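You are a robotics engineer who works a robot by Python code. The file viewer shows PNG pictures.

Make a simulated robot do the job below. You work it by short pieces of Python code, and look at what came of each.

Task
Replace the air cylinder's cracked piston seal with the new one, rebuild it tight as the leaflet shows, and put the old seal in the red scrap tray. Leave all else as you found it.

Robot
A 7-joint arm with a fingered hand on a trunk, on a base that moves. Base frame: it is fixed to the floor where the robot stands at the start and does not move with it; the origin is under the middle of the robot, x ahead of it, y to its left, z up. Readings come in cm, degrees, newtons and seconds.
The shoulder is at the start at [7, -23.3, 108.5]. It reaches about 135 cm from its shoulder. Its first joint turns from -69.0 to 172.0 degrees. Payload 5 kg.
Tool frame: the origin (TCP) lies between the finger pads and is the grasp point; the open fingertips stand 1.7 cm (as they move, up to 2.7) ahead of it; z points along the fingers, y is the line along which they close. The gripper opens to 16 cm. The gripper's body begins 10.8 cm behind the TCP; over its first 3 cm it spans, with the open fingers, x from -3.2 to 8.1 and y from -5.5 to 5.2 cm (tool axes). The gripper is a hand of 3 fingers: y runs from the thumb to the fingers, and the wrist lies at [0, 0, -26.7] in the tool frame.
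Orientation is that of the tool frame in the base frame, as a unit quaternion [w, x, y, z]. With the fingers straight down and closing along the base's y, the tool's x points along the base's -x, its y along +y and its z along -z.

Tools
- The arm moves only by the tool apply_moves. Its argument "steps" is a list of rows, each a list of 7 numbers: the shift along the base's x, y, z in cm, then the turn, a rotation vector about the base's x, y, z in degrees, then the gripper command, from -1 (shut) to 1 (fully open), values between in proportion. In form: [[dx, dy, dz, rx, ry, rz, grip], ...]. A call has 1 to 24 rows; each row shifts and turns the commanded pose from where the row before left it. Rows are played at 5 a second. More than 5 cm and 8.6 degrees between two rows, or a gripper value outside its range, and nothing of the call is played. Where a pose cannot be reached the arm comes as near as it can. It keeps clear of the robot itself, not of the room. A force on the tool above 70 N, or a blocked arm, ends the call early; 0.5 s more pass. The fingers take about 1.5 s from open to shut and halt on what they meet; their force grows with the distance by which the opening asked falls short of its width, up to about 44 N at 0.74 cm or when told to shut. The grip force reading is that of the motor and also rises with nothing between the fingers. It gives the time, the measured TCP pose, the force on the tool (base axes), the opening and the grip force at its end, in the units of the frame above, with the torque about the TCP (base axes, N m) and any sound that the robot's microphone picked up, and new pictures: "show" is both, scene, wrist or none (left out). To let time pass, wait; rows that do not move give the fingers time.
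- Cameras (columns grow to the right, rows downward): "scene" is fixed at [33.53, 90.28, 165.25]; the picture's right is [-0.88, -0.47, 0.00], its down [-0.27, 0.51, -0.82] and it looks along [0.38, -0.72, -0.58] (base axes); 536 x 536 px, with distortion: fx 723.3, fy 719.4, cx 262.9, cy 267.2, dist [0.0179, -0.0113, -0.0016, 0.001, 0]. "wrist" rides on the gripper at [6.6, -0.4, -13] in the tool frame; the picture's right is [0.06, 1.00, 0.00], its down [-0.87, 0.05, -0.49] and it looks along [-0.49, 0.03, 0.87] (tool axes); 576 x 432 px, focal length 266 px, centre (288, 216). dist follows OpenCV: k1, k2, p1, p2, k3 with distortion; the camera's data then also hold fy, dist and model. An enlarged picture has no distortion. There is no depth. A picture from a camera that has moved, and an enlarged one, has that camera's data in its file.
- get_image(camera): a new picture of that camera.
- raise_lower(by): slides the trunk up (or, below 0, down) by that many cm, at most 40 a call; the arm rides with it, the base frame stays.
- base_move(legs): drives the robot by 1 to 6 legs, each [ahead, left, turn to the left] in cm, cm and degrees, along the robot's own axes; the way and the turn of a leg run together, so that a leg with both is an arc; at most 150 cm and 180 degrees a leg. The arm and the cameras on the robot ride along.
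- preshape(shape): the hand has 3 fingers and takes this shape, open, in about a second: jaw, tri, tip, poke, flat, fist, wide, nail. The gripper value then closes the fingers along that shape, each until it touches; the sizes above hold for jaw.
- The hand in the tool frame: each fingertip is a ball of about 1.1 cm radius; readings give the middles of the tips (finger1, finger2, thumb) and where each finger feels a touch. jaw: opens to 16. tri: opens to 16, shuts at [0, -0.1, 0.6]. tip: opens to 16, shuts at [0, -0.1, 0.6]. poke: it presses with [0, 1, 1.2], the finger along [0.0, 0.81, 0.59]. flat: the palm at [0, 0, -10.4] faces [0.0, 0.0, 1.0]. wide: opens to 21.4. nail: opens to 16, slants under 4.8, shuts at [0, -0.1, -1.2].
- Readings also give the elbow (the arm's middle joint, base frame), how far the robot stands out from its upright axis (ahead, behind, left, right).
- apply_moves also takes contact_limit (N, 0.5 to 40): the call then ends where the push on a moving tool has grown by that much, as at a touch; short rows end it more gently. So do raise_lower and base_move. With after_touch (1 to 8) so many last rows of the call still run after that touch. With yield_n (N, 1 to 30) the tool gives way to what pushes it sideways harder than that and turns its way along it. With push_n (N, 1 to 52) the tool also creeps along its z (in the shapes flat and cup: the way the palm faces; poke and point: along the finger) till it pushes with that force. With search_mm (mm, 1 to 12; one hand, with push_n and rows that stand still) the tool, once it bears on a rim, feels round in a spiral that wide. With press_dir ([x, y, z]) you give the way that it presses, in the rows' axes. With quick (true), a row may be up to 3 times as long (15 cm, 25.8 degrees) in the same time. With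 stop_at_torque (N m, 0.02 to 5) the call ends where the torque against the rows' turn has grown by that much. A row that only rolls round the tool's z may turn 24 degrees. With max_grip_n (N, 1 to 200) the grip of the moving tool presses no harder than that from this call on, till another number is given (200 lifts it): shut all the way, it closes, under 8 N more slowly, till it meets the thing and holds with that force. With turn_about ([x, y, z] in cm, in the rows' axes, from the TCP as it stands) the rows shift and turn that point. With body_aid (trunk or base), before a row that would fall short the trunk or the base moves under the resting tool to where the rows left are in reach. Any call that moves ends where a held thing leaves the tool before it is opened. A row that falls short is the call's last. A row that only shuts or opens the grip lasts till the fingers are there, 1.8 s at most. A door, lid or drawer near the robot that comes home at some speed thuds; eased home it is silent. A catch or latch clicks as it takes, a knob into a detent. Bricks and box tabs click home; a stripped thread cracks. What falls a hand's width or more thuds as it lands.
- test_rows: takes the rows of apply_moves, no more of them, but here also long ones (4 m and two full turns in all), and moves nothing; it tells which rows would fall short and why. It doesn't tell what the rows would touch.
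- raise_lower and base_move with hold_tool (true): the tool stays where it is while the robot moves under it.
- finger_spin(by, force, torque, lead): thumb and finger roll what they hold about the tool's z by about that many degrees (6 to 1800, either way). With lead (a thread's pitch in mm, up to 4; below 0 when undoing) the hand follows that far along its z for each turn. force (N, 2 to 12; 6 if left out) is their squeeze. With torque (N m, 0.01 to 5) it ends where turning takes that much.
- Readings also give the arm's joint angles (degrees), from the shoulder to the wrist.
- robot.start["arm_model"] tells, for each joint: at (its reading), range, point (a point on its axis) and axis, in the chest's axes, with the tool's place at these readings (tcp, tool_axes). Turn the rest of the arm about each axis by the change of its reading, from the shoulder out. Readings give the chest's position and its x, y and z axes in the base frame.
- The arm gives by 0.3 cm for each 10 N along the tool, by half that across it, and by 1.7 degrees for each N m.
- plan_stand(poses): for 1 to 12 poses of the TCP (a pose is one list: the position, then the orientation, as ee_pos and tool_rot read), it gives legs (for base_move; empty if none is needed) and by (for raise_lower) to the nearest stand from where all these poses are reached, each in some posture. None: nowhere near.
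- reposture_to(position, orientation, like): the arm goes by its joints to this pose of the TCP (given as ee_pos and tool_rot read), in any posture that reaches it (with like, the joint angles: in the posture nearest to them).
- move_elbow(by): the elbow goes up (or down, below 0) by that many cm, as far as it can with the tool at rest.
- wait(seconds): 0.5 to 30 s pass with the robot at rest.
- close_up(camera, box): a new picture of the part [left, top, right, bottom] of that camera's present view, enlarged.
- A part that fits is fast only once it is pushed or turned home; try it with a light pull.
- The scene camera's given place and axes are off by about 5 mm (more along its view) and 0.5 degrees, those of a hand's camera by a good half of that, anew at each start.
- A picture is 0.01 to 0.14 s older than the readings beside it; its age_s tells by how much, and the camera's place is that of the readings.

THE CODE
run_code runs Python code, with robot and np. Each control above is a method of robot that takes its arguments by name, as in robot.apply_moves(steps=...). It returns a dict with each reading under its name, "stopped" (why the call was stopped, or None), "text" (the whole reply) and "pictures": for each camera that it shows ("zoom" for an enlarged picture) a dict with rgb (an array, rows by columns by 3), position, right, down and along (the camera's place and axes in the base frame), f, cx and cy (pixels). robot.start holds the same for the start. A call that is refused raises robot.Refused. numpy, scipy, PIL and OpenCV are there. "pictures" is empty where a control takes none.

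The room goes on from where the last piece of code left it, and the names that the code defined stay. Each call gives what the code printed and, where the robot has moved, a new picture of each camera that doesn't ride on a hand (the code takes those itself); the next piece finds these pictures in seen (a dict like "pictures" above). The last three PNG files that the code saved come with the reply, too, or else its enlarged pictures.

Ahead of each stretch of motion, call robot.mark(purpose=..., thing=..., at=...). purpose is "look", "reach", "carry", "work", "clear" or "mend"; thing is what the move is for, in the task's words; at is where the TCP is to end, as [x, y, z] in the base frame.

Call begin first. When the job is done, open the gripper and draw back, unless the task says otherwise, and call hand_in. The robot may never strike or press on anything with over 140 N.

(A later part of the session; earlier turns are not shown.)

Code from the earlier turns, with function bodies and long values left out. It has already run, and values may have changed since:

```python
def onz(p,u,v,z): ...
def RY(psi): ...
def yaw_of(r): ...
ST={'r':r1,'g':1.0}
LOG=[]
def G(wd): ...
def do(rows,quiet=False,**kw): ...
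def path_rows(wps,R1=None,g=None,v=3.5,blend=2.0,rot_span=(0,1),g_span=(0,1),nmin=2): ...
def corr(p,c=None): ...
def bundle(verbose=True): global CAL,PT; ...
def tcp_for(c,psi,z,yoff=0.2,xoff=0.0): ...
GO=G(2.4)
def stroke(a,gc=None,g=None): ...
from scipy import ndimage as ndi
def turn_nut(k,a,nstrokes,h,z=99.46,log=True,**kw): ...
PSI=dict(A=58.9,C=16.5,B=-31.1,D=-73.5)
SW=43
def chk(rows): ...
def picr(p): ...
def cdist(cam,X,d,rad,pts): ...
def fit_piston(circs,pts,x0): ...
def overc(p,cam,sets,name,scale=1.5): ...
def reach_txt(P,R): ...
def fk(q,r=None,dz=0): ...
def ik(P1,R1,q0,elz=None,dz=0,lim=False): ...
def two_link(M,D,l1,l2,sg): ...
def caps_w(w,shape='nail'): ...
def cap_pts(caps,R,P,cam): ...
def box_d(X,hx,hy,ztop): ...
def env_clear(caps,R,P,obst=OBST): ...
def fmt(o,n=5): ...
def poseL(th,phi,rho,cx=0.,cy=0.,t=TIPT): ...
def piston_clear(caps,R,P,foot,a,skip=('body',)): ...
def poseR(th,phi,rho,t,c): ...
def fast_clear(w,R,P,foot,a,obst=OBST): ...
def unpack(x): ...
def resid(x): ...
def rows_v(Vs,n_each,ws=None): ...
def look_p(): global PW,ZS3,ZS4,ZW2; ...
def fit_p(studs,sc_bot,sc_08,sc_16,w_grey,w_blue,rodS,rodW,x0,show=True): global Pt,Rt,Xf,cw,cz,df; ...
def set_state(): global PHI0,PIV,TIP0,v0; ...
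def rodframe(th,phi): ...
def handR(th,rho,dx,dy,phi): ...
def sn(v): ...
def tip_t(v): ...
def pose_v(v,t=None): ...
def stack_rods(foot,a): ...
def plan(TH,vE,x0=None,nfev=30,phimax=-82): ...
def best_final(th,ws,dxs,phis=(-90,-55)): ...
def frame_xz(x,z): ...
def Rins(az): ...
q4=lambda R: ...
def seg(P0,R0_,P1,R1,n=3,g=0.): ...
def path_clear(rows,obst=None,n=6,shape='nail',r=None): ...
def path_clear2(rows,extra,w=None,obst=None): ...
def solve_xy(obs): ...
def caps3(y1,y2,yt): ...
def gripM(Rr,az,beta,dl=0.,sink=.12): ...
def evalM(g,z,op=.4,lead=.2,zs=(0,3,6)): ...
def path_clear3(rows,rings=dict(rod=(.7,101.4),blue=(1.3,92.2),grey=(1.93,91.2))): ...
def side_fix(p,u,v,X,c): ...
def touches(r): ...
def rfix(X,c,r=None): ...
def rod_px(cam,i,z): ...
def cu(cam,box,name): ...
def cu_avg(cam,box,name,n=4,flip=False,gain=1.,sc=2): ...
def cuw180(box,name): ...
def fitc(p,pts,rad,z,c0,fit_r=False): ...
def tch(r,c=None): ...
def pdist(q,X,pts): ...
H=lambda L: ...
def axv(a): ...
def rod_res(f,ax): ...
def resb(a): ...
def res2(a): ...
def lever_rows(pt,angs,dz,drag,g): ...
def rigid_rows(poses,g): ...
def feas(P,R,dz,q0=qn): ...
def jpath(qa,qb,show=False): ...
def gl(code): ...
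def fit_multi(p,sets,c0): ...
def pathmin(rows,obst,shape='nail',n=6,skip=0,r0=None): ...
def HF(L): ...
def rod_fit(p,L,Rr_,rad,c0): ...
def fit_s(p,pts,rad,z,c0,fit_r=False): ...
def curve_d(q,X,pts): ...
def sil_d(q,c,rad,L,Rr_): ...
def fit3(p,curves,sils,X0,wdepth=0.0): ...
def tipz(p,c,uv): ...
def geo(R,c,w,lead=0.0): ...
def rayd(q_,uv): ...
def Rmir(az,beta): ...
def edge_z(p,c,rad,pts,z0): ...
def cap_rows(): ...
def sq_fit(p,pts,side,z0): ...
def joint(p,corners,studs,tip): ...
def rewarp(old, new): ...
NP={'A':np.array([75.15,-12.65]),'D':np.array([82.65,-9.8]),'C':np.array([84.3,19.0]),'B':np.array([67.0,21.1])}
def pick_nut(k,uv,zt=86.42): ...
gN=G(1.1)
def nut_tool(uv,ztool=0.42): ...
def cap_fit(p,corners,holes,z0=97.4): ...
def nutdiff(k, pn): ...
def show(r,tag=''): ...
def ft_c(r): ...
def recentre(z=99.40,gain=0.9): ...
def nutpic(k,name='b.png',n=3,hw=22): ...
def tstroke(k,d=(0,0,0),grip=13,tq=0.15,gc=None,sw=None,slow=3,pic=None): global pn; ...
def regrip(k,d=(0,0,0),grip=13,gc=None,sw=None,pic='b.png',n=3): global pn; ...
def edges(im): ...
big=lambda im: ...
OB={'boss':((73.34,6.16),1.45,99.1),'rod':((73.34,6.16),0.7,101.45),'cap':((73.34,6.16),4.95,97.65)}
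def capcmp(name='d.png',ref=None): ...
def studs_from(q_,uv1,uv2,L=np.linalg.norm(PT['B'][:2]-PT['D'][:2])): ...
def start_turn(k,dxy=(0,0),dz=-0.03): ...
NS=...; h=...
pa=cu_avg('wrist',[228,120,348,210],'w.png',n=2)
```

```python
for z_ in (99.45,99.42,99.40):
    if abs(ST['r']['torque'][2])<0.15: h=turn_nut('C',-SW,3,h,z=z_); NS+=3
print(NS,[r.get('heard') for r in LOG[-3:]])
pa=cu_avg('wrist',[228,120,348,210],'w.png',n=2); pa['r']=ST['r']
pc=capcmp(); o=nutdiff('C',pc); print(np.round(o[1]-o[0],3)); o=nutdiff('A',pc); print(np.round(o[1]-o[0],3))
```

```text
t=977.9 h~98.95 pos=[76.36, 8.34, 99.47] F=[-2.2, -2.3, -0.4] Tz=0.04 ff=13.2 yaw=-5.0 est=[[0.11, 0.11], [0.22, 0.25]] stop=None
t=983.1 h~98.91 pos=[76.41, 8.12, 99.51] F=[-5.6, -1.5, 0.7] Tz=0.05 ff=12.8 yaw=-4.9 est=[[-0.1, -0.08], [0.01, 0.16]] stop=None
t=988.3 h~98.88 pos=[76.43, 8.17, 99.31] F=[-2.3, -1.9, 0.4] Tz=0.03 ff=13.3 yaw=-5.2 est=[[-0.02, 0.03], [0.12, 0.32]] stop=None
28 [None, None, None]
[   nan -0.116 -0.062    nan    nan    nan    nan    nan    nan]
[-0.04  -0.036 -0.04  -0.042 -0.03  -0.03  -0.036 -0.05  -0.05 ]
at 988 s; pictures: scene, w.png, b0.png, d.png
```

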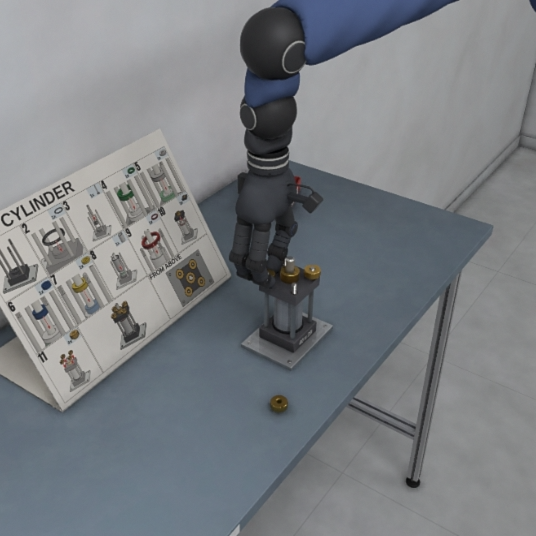

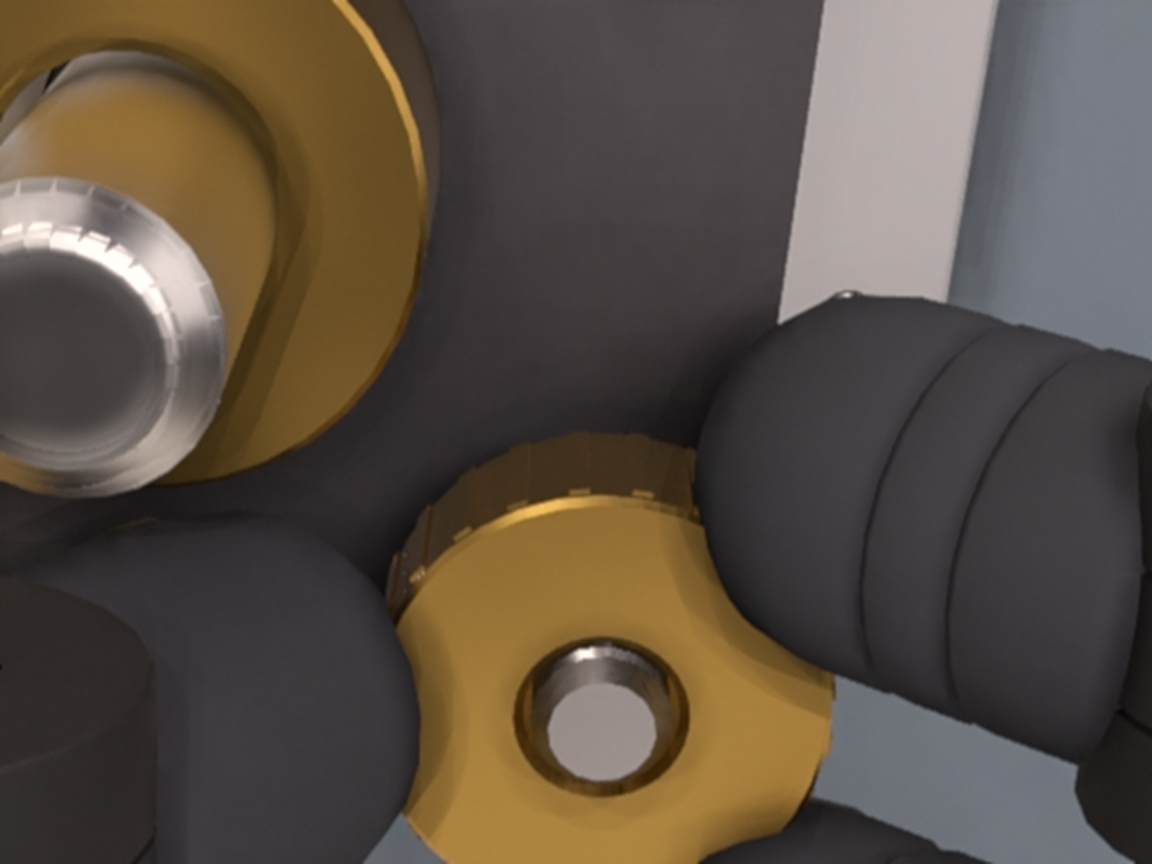

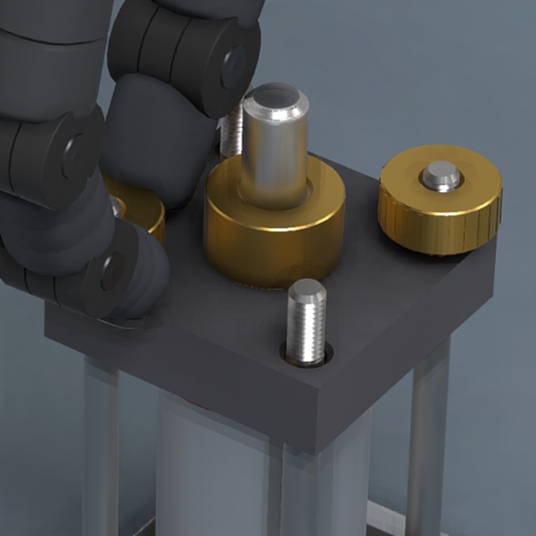

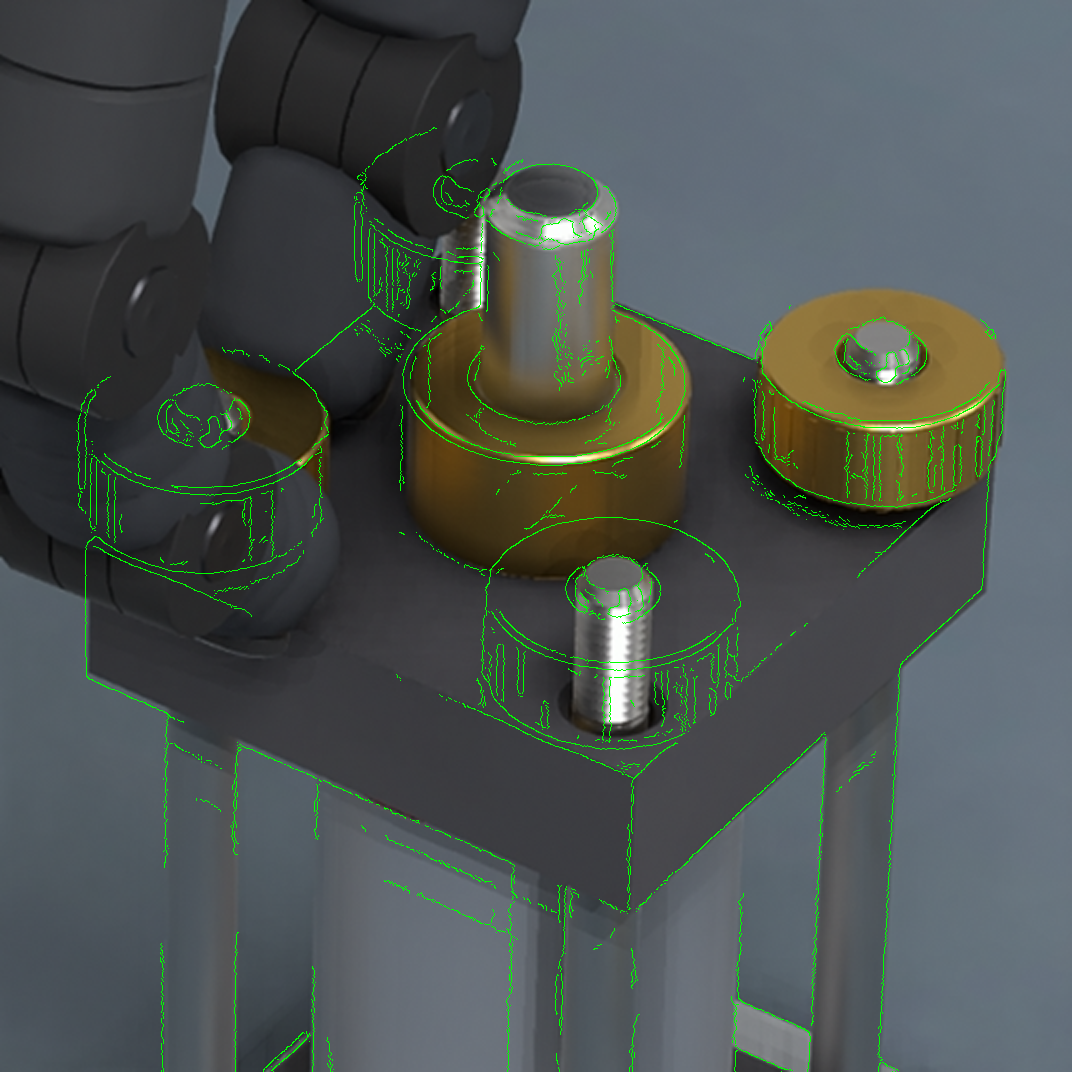

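```python
def wpar(name='/tmp/w.png'):
    # parallax of the stud's top face against the nut's bore, in 2x pixels
    p=cu_avg('wrist',[228,120,348,210],name,n=2); im=p['rgb'].astype(float)
    R_,G_,B_=im[...,0],im[...,1],im[...,2]
    yy,xx=np.mgrid[:im.shape[0],:im.shape[1]]
    m=(abs(R_-B_)<25)&(R_>115)&(abs(xx-292)<55)&(abs(yy-368)<60)
    m=ndi.binary_opening(m,iterations=6); lab,n=ndi.label(m)
    if not n: return None
    i=np.argmax(ndi.sum(m,lab,range(1,n+1)))+1; ys,xs=np.where(lab==i)
    cx_=xs.mean(); bot=ys.max()
    # far edge of the nut's top face along the same column
    col=(R_-B_)[:,int(cx_)-4:int(cx_)+5].mean(1); top=np.where(col[int(bot)-170:int(bot)-80]>85)[0]
    return round(float(cx_),1),int(bot),(int(top[0]+bot-170) if len(top) else None)
for i in range(4):
    r=tstroke('C',d=recentre(gain=0.4,z=99.37),tq=0.18); NS+=1; print('   NS',NS,wpar())
    if r['stopped'] or r['torque'][2]>0.16: break
pa=cu_avg('wrist',[228,120,348,210],'w.png',n=2); pa['r']=ST['r']
pc=capcmp()
```

```text
est [[0.15, 0.07], [0.08, 0.31], [0.09, 0.21]] d [-0.02  0.01  0.03]
grip 989.9 [76.46, 8.19, 99.35] yaw 37.9 F [-0.9, -0.8, -0.5] Tz -0.01 w 1.79 ff 9.1 c [-0.08  0.27] R 2.18  
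turn 991.0 [76.27, 8.14, 99.37] yaw -5.0 F [-4.8, 0.6, -0.5] Tz 0.06 w 1.86 ff 13.1 c [-0.05  0.22] R 2.13  
   NS 29 (296.7, 399, 259)
  est [[-0.08, 0.08], [-0.04, 0.3], [-0.05, 0.22]] d [0.05 0.01 0.  ]
grip 993.3 [76.58, 8.11, 99.44] yaw 37.4 F [-0.3, -1.0, -0.4] Tz -0.04 w 1.93 ff 7.4 c [0.07 0.26] R 2.25  
turn 994.4 [76.39, 8.12, 99.4] yaw -5.6 F [-5.2, -0.7, 0.5] Tz 0.06 w 1.77 ff 13.2 c [0.17 0.21] R 2.13  
   NS 30 (301.8, 388, 246)
  est [[0.04, 0.1], [0.01, 0.32], [0.17, 0.21]] d [-0.    0.02 -0.02]
grip 996.7 [76.61, 8.19, 99.47] yaw 37.4 F [0.5, -1.0, -0.8] Tz -0.03 w 1.81 ff 12.4 c [0.02 0.27] R 2.18  
turn 997.9 [76.3, 8.13, 99.57] yaw -5.4 F [-8.2, -1.2, 1.3] Tz 0.17 w 1.7 ff 13.5 c [-0.07  0.21] R 2.12  
   NS 31 (297.3, 395, 255)
at 998 s; pictures: scene, w.png, b0.png, d.png
```

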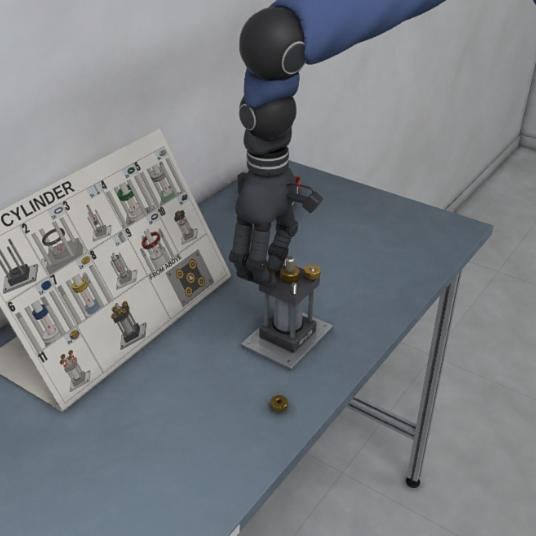

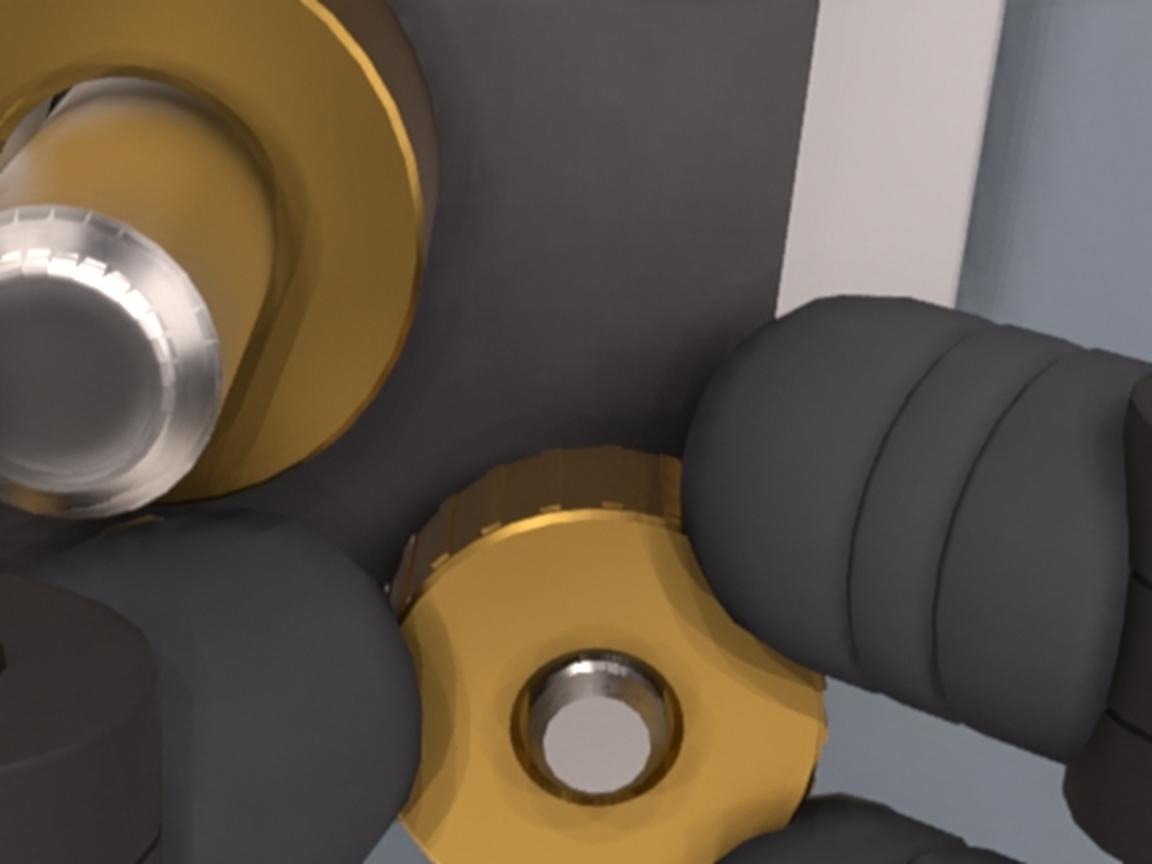

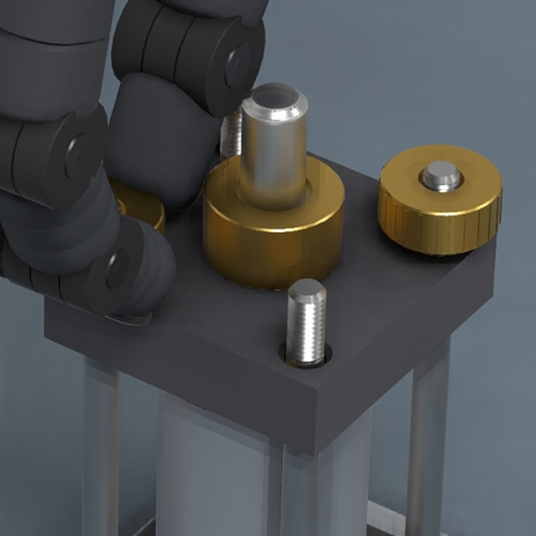

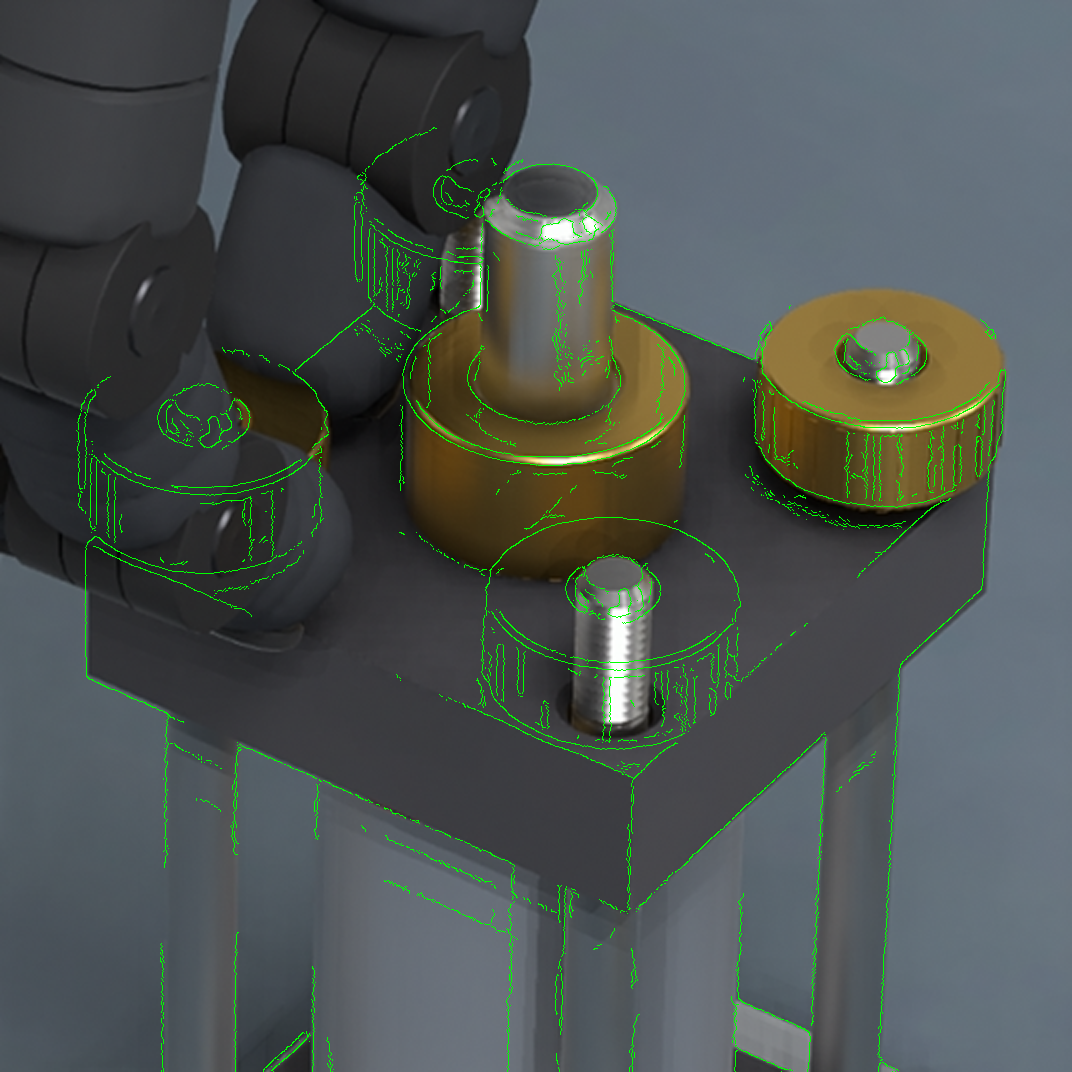

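```python
def plan_leave(wps,R1,g,v=3.6,blend=None,rot_span=(0.1,0.8),g_span=(0.3,0.8),ztop=104.0):
    p0=np.array(ST['r']['ee_pos'])
    pre=[[0,0,0,0,0,0,GO],[0,0,0.5,0,0,0,GO],[0,0,1.3,0,0,0,GO]]
    rr=dict(ST['r']); rr['ee_pos']=list(p0+[0,0,1.8]); sv_=ST['r'],ST['g']; ST['r']=rr; ST['g']=GO
    try: rows=path_rows([[p0[0],p0[1],ztop]]+wps,R1=R1,g=g,v=v,blend=blend,rot_span=rot_span,g_span=g_span)
    finally: ST['r'],ST['g']=sv_
    return pre+rows
OB['nutC']=(tuple(PT['C'][:2]),1.35,99.2)
k='B'; psi0=PSI[k]+SW/2-1
tgt=tcp_for(NP[k],psi0,88.8,yoff=0.15); print(tgt)
rows=plan_leave([[70.5,16.5,103.0],[tgt[0],tgt[1],96],tgt],RY(psi0),G(3.2),blend=[1.4,4,4],ztop=103.6)
print(len(rows),chk(rows)); print(pathmin(rows,OB,shape='tip',skip=3))
```

```text
[66.9724073 20.9525597 88.8      ]
13 True
rod=0.70@4(tn) nutC=1.43@3(f1n) boss=1.62@3(tn) table=2.01@12(f1n) studC=2.15@3(f1n) C=2.16@3(f1n)
at 998 s; pictures: scene
```

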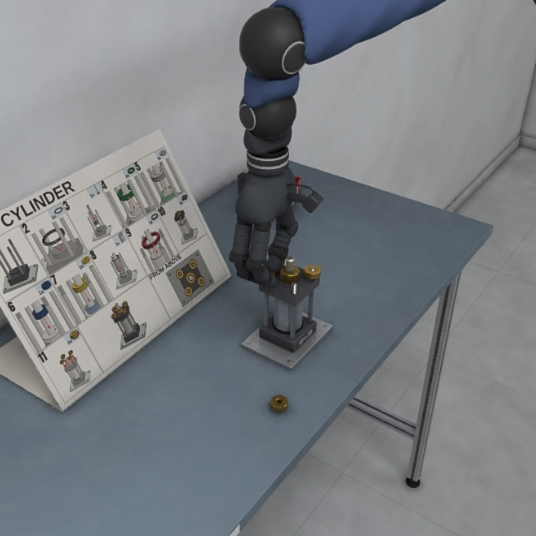

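```python
rows=plan_leave([[72.0,16.5,103.2],[tgt[0],tgt[1],96],tgt],RY(psi0),G(3.2),blend=[1.4,4,4],ztop=104.2)
print(len(rows),chk(rows)); print(pathmin(rows,OB,shape='tip',skip=3))
robot.mark(purpose="clear",thing="nut",at=[76.3,8.1,101.2])
r=do(rows[:2],quiet=True)
robot.mark(purpose="reach",thing="nut",at=[round(x,1) for x in tgt])
r=do(rows[2:])
pa=cu_avg('wrist',[228,120,348,210],'w.png',n=2); pa['r']=ST['r']
pc=capcmp()
for k_ in 'AC': o=nutdiff(k_,pc); print(k_,np.round(o[1]-o[0],3))
```

```text
14 True
rod=0.95@3(td) nutC=1.35@3(f1n) boss=1.57@3(tn) table=2.01@13(f1n) studC=2.08@3(f1n) C=2.09@3(f1n)
time=1003.1 ee_pos=[67.03, 21.03, 88.75] force=[0.3, 0.1, -0.1] torque=[-0.05, 0.0, 0.02] gripper_width=3.2 finger_force=0.0 fingertips=[[1.51, 2.54, 0.59], [-1.51, 2.6, 0.58], [-0.04, -2.8, 0.51]] yaw=-11.0 tilt= [0.3, 0.2] q= [109.0, 47.0, -126.0, 131.0, -65.0, -5.0, 98.0] STOP= None {"joints allow a turn about the tool's z of": [70.0, -270.0]}
A [-0.014 -0.012 -0.016 -0.018 -0.012 -0.01  -0.012 -0.024 -0.026]
C [  nan   nan   nan   nan   nan 0.    0.002 0.004 0.006]
at 1003 s; pictures: scene, w.png, b0.png, d.png
```

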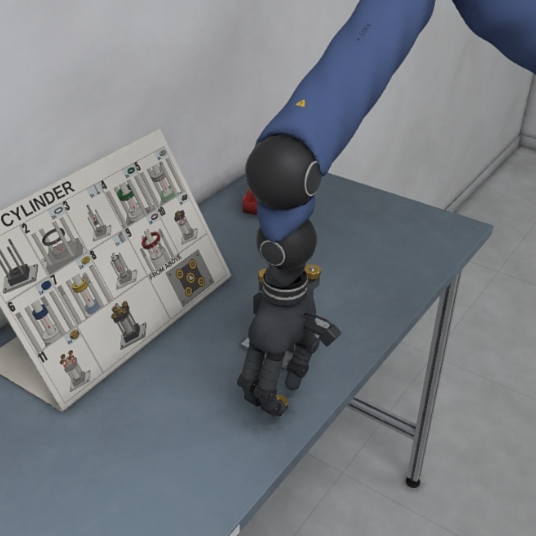

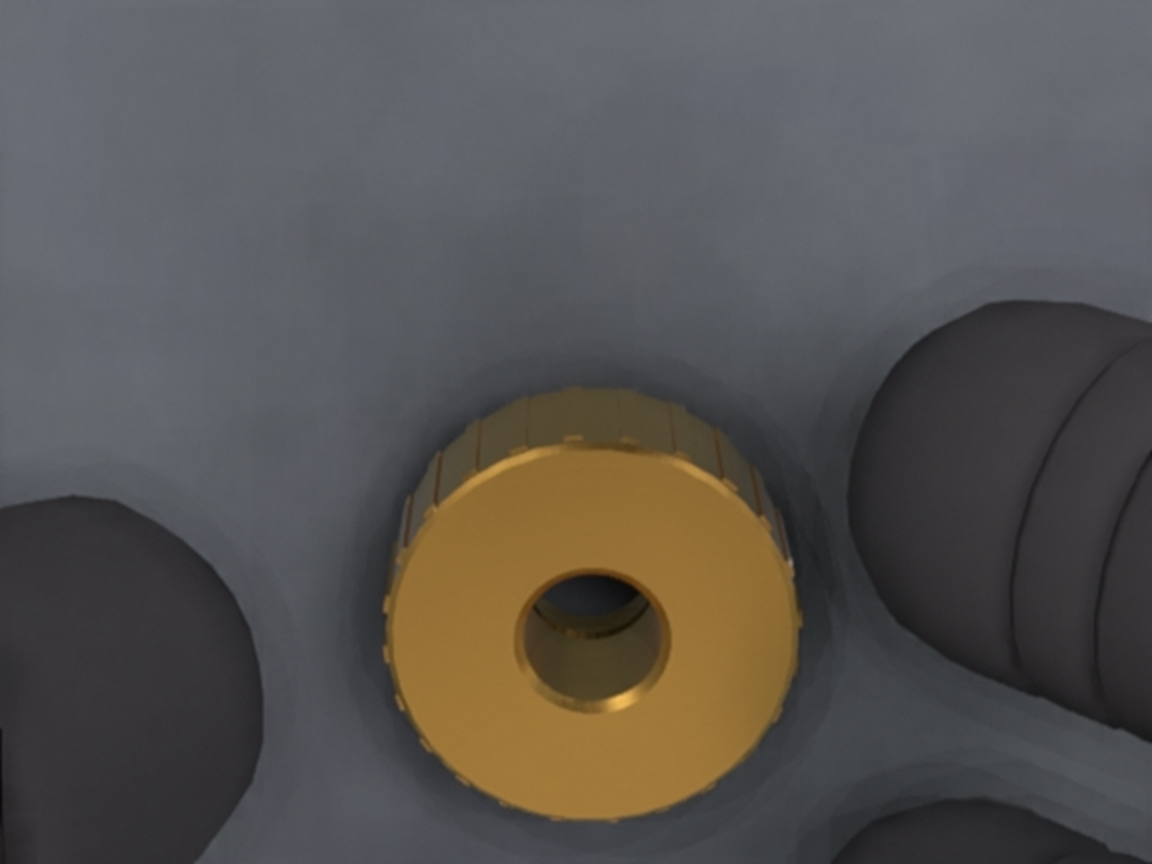

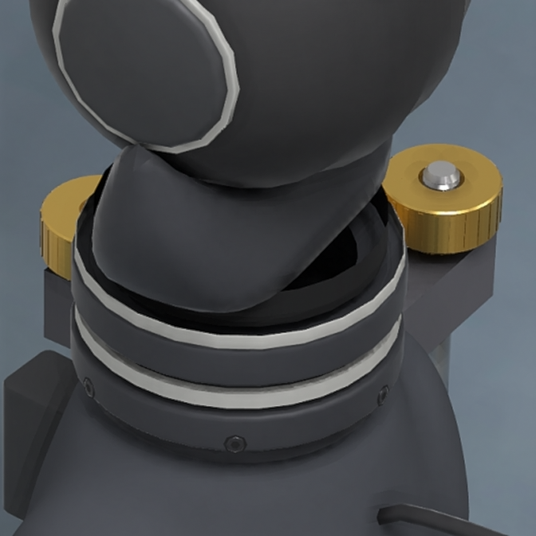

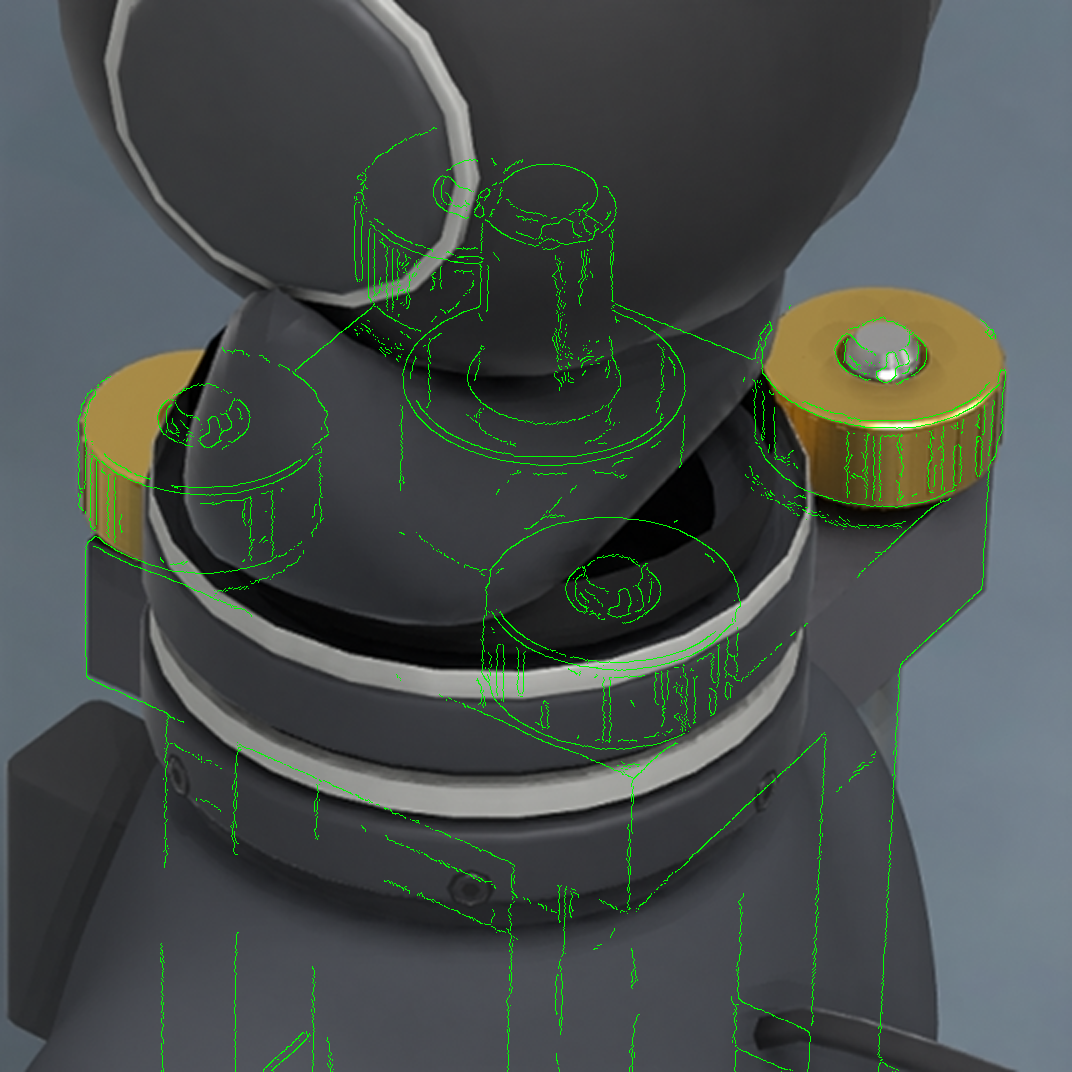

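```python
pick_nut('B',(593,639))
pa=cu_avg('wrist',[228,120,348,210],'w.png',n=2); pa['r']=ST['r']
pc=capcmp('/tmp/d.png')
for k_ in 'AC': o=nutdiff(k_,pc); print(k_,np.round(o[1]-o[0],3))
```

```text
nut [67.17 21.28 86.42] tool [-0.09  0.26  2.33]
time=1004.5 ee_pos=[67.33, 21.07, 86.85] force=[0.1, 0.6, -0.2] torque=[-0.01, 0.01, -0.02] gripper_width=2.48 finger_force=0.1 fingertips=[[1.48, 2.12, 0.54], [-1.48, 2.19, 0.62], [0.05, -2.23, 0.38]] yaw=-11.0 tilt= [0.3, 0.2] q= [106.0, 47.0, -125.0, 130.0, -65.0, -6.0, 97.0] STOP= None {"joints allow a turn about the tool's z of": [70.0, -270.0]}
time=1005.6 ee_pos=[67.33, 21.09, 86.84] force=[-0.8, -0.6, 0.2] torque=[-0.02, -0.01, 0.0] gripper_width=1.95 finger_force=5.1 fingertips=[[1.5, 1.8, 0.54], [-1.51, 1.88, 0.6], [0.01, -2.06, 0.39]] yaw=-11.0 tilt= [0.3, 0.2] q= [106.0, 47.0, -125.0, 130.0, -65.0, -6.0, 97.0] STOP= None {'mean force': [0.07, -0.04, 0.32], 'touch': [[0.74, 1.19, 0.55], [-1.15, 1.18, 0.59], [-0.07, -1.04, 0.43]], "joints allow a turn about the tool's z of": [70.0, -270.0]}
time=1006.5 ee_pos=[67.29, 21.22, 87.77] force=[0.0, -0.3, -0.5] torque=[0.03, 0.0, 0.0] gripper_width=1.77 finger_force=7.4 fingertips=[[1.51, 1.77, 0.61], [-1.51, 1.88, 0.6], [0.01, -2.06, 0.39]] yaw=-11.0 tilt= [0.3, 0.2] q= [107.0, 47.0, -125.0, 130.0, -66.0, -5.0, 98.0] STOP= None {'touch': [[0.84, 1.27, 0.6], [-1.03, 1.25, 0.66], [-0.09, -0.96, 0.58]], "joints allow a turn about the tool's z of": [70.0, -270.0]}
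A [-0.014 -0.012 -0.016 -0.018 -0.012 -0.01  -0.016 -0.034 -0.036]
C [   nan    nan    nan    nan -0.246 -0.16  -0.036 -0.004 -0.002]
at 1006 s; pictures: scene, w.png, b0.png, d.png
```

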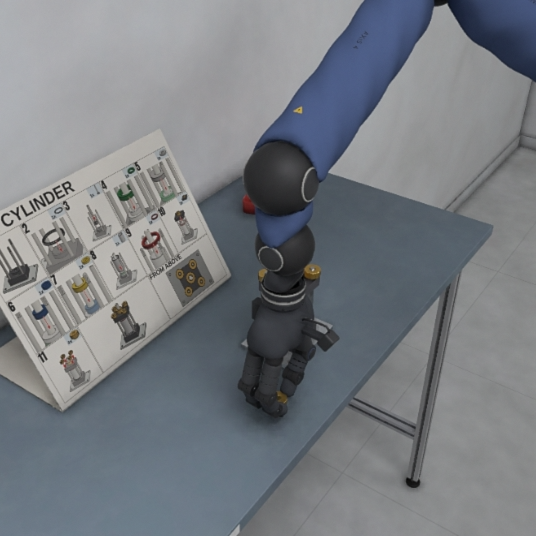

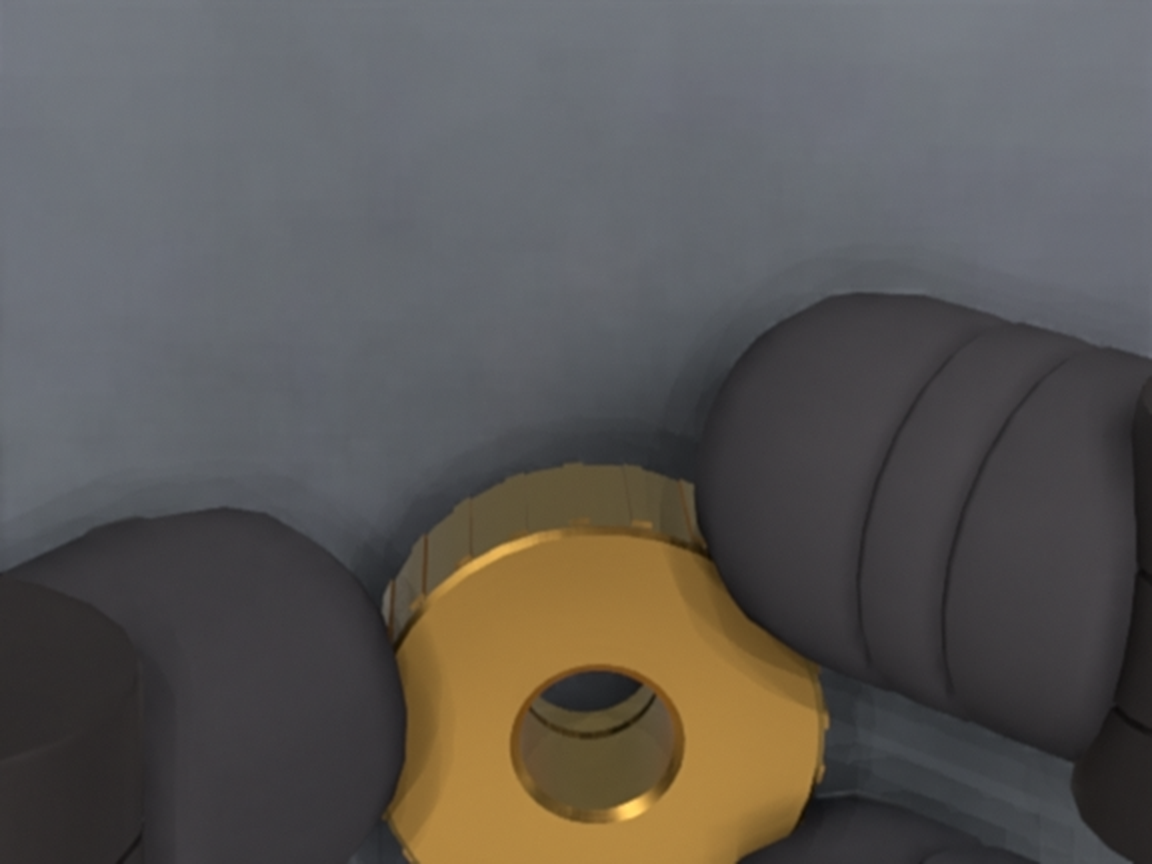

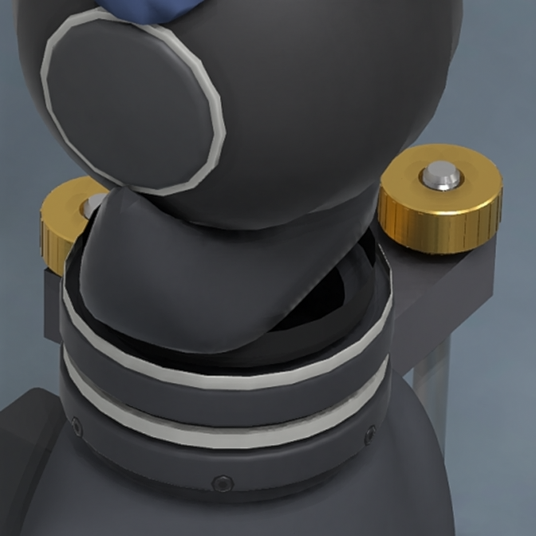

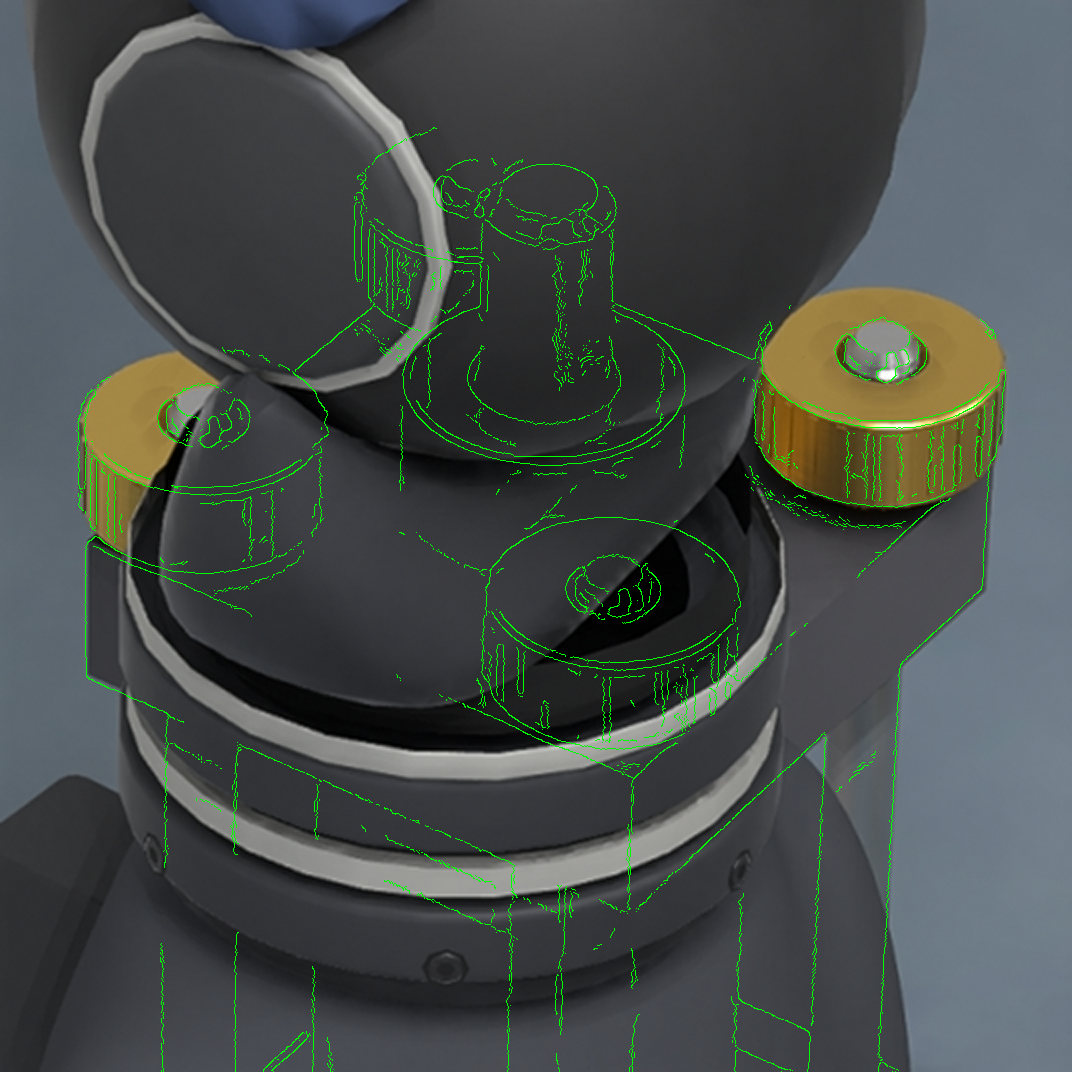

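```python
tgt=tcp_for(PT[k][:2]+np.array([0.05,0.06]),psi0,101.65,yoff=0.33,xoff=-0.15); print(tgt)
p0=np.array(ST['r']['ee_pos'])
rows=path_rows([[p0[0]+0.3,p0[1]-0.5,103.2],[tgt[0],tgt[1],103.2],tgt],R1=RY(psi0),v=2.6,blend=[7,1.2])
print(len(rows),chk(rows)); print(pathmin(rows,OB,shape='tip'))
robot.mark(purpose="carry",thing="nut",at=[round(x,1) for x in tgt])
r=do(rows)
pa=cu_avg('wrist',[168,110,408,290],'w.png',n=3); pa['r']=ST['r']
pn=nutpic('B','b.png',hw=30)
```

```text
[ 70.95155228   8.86385515 101.65      ]
14 True
rod=1.04@13(td) boss=1.23@13(tn) studB=1.38@13(f2n) B=1.39@13(f2n) table=1.48@0(f1n) nutA=1.59@13(tn)
time=1009.7 ee_pos=[70.91, 8.74, 101.73] force=[0.8, -0.3, -1.3] torque=[0.0, 0.0, 0.02] gripper_width=1.76 finger_force=7.2 fingertips=[[1.52, 1.69, 0.61], [-1.5, 1.78, 0.59], [0.01, -2.06, 0.39]] yaw=-10.4 tilt= [0.0, 0.0] q= [122.0, 61.0, -124.0, 128.0, -78.0, 9.0, 82.0] STOP= None {'touch': [[0.82, 1.16, 0.6], [-1.11, 1.33, 0.58], [-0.11, -1.02, 0.48]], "joints allow a turn about the tool's z of": [90.0, -250.0]}
at 1010 s; pictures: scene, w.png, b.png
```

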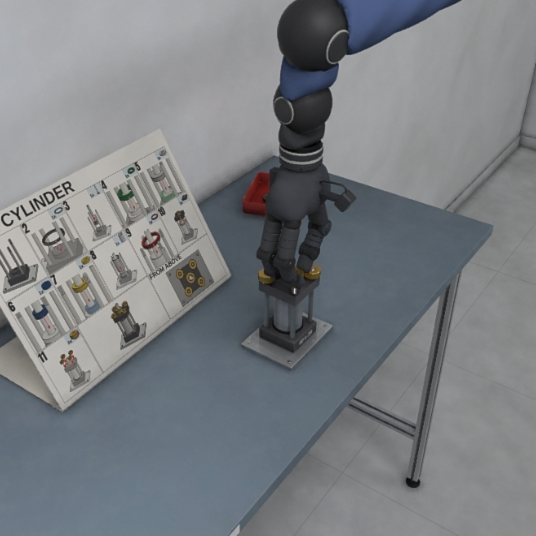

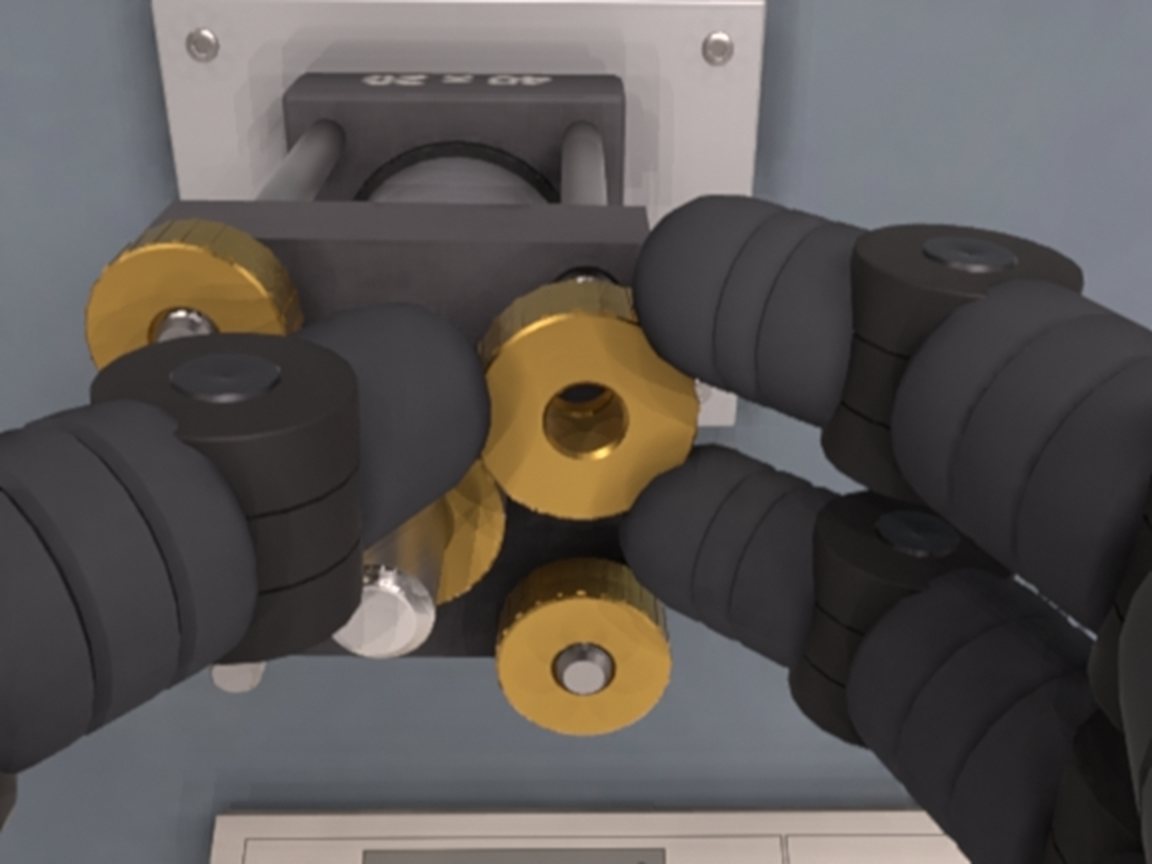

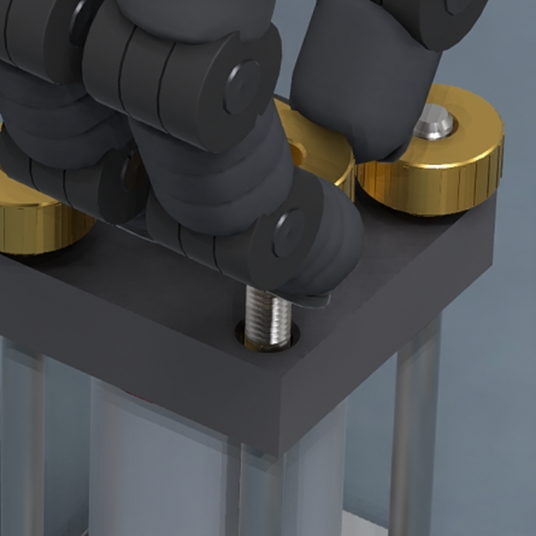

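```python
q_=corr(pa)
for z in (98.8,98.9):
    A_=onz(q_,*H([(184,332)])[0],z); C_=onz(q_,*H([(584,667)])[0],z); c_=(A_+C_)/2; v=(C_-A_)[:2]/2; L=np.linalg.norm(v); v*=3.695/L
    print(z,np.round(A_,2),np.round(C_,2),'L',round(L,3),'B',np.round(c_[:2]+[-v[1],v[0]],2))
print('hole B far edge',np.round(onz(q_,*H([(585,266)])[0],97.42),2))
cz=q_['position'][2]
for dz in (13.25,13.35):
    X=onz(q_,*H([(586,420)])[0],cz-dz); print(dz,np.round(X,2))
rows=[[0,0,-2.2,0,0,0,gN]]+stroke(-SW)[5:]+stroke(-SW)
print(pathmin(rows,OB,shape='tip',n=8))
```

```text
98.8 [70.27  3.87 98.8 ] [76.28  8.34 98.8 ] L 3.744 B [71.07  9.07]
98.9 [70.24  3.9  98.9 ] [76.21  8.35 98.9 ] L 3.72 B [71.02  9.09]
hole B far edge [70.53  9.08 97.42]
13.25 [ 71.11   8.96 101.1 ]
13.35 [ 71.16   8.96 101.  ]
nutA=-0.13@7(td) boss=-0.01@3(f2d) nutC=0.09@4(f2d) cap=0.12@0(f2n) B=0.46@0(f2d) studB=0.51@0(f2d) rod=0.71@0(tK) A=0.77@7(td)
at 1010 s; pictures: none, as the robot has not moved
```

```python
OB['nutA']=(tuple(PT['A'][:2]),1.32,98.83); OB['nutC']=(tuple(PT['C'][:2]),1.32,98.83); OB['cap']=((73.34,6.16),4.95,97.43); OB['boss']=((73.34,6.16),1.45,99.0)
robot.mark(purpose="carry",thing="nut",at=[70.9,8.9,99.7])
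r=do([[-0.04,0.12,-0.35,0,0,0,gN],[0,0,-0.45,0,0,0,gN],[0,0,-0.4,0,0,0,gN],[0,0,-0.3,0,0,0,gN],[0,0,-0.2,0,0,0,gN],[0,0,-0.15,0,0,0,gN],[0,0,-0.1,0,0,0,gN],[0,0,-0.1,0,0,0,gN],[0,0,-0.1,0,0,0,gN]],contact_limit=3)
pa=cu_avg('wrist',[228,120,348,210],'w.png',n=2); pa['r']=ST['r']
pn=nutpic('B','b.png',hw=30)
print(pathmin(stroke(-SW)[5:]+stroke(-SW),OB,shape='tip',n=8))
```

```text
time=1011.9 ee_pos=[70.93, 8.92, 99.81] force=[2.8, -0.7, -1.6] torque=[0.0, -0.03, 0.0] gripper_width=1.76 finger_force=4.9 fingertips=[[1.52, 1.69, 0.61], [-1.5, 1.78, 0.59], [0.01, -2.06, 0.39]] yaw=-10.4 tilt= [0.0, 0.0] q= [121.0, 61.0, -125.0, 128.0, -76.0, 7.0, 82.0] STOP= stopped in row 8: the force on the tool changed by as much as was asked; the commanded pose now lies on the row's line, as far along as the tool got {'touch': [[0.82, 1.14, 0.6], [-1.0, 1.22, 0.63], [-0.1, -0.97, 0.55]], "joints allow a turn about the tool's z of": [90.0, -250.0], 'stopped in row 8': "the force on the tool changed by as much as was asked; the commanded pose now lies on the row's line, as far along as the tool got"}
boss=0.20@2(f2d) nutA=0.32@6(td) nutC=0.45@3(f2d) B=0.59@7(td) cap=0.62@0(f2n) studB=0.63@7(td) rod=0.76@7(tK) A=1.05@6(td)
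at 1012 s; pictures: scene, w.png, b.png
```

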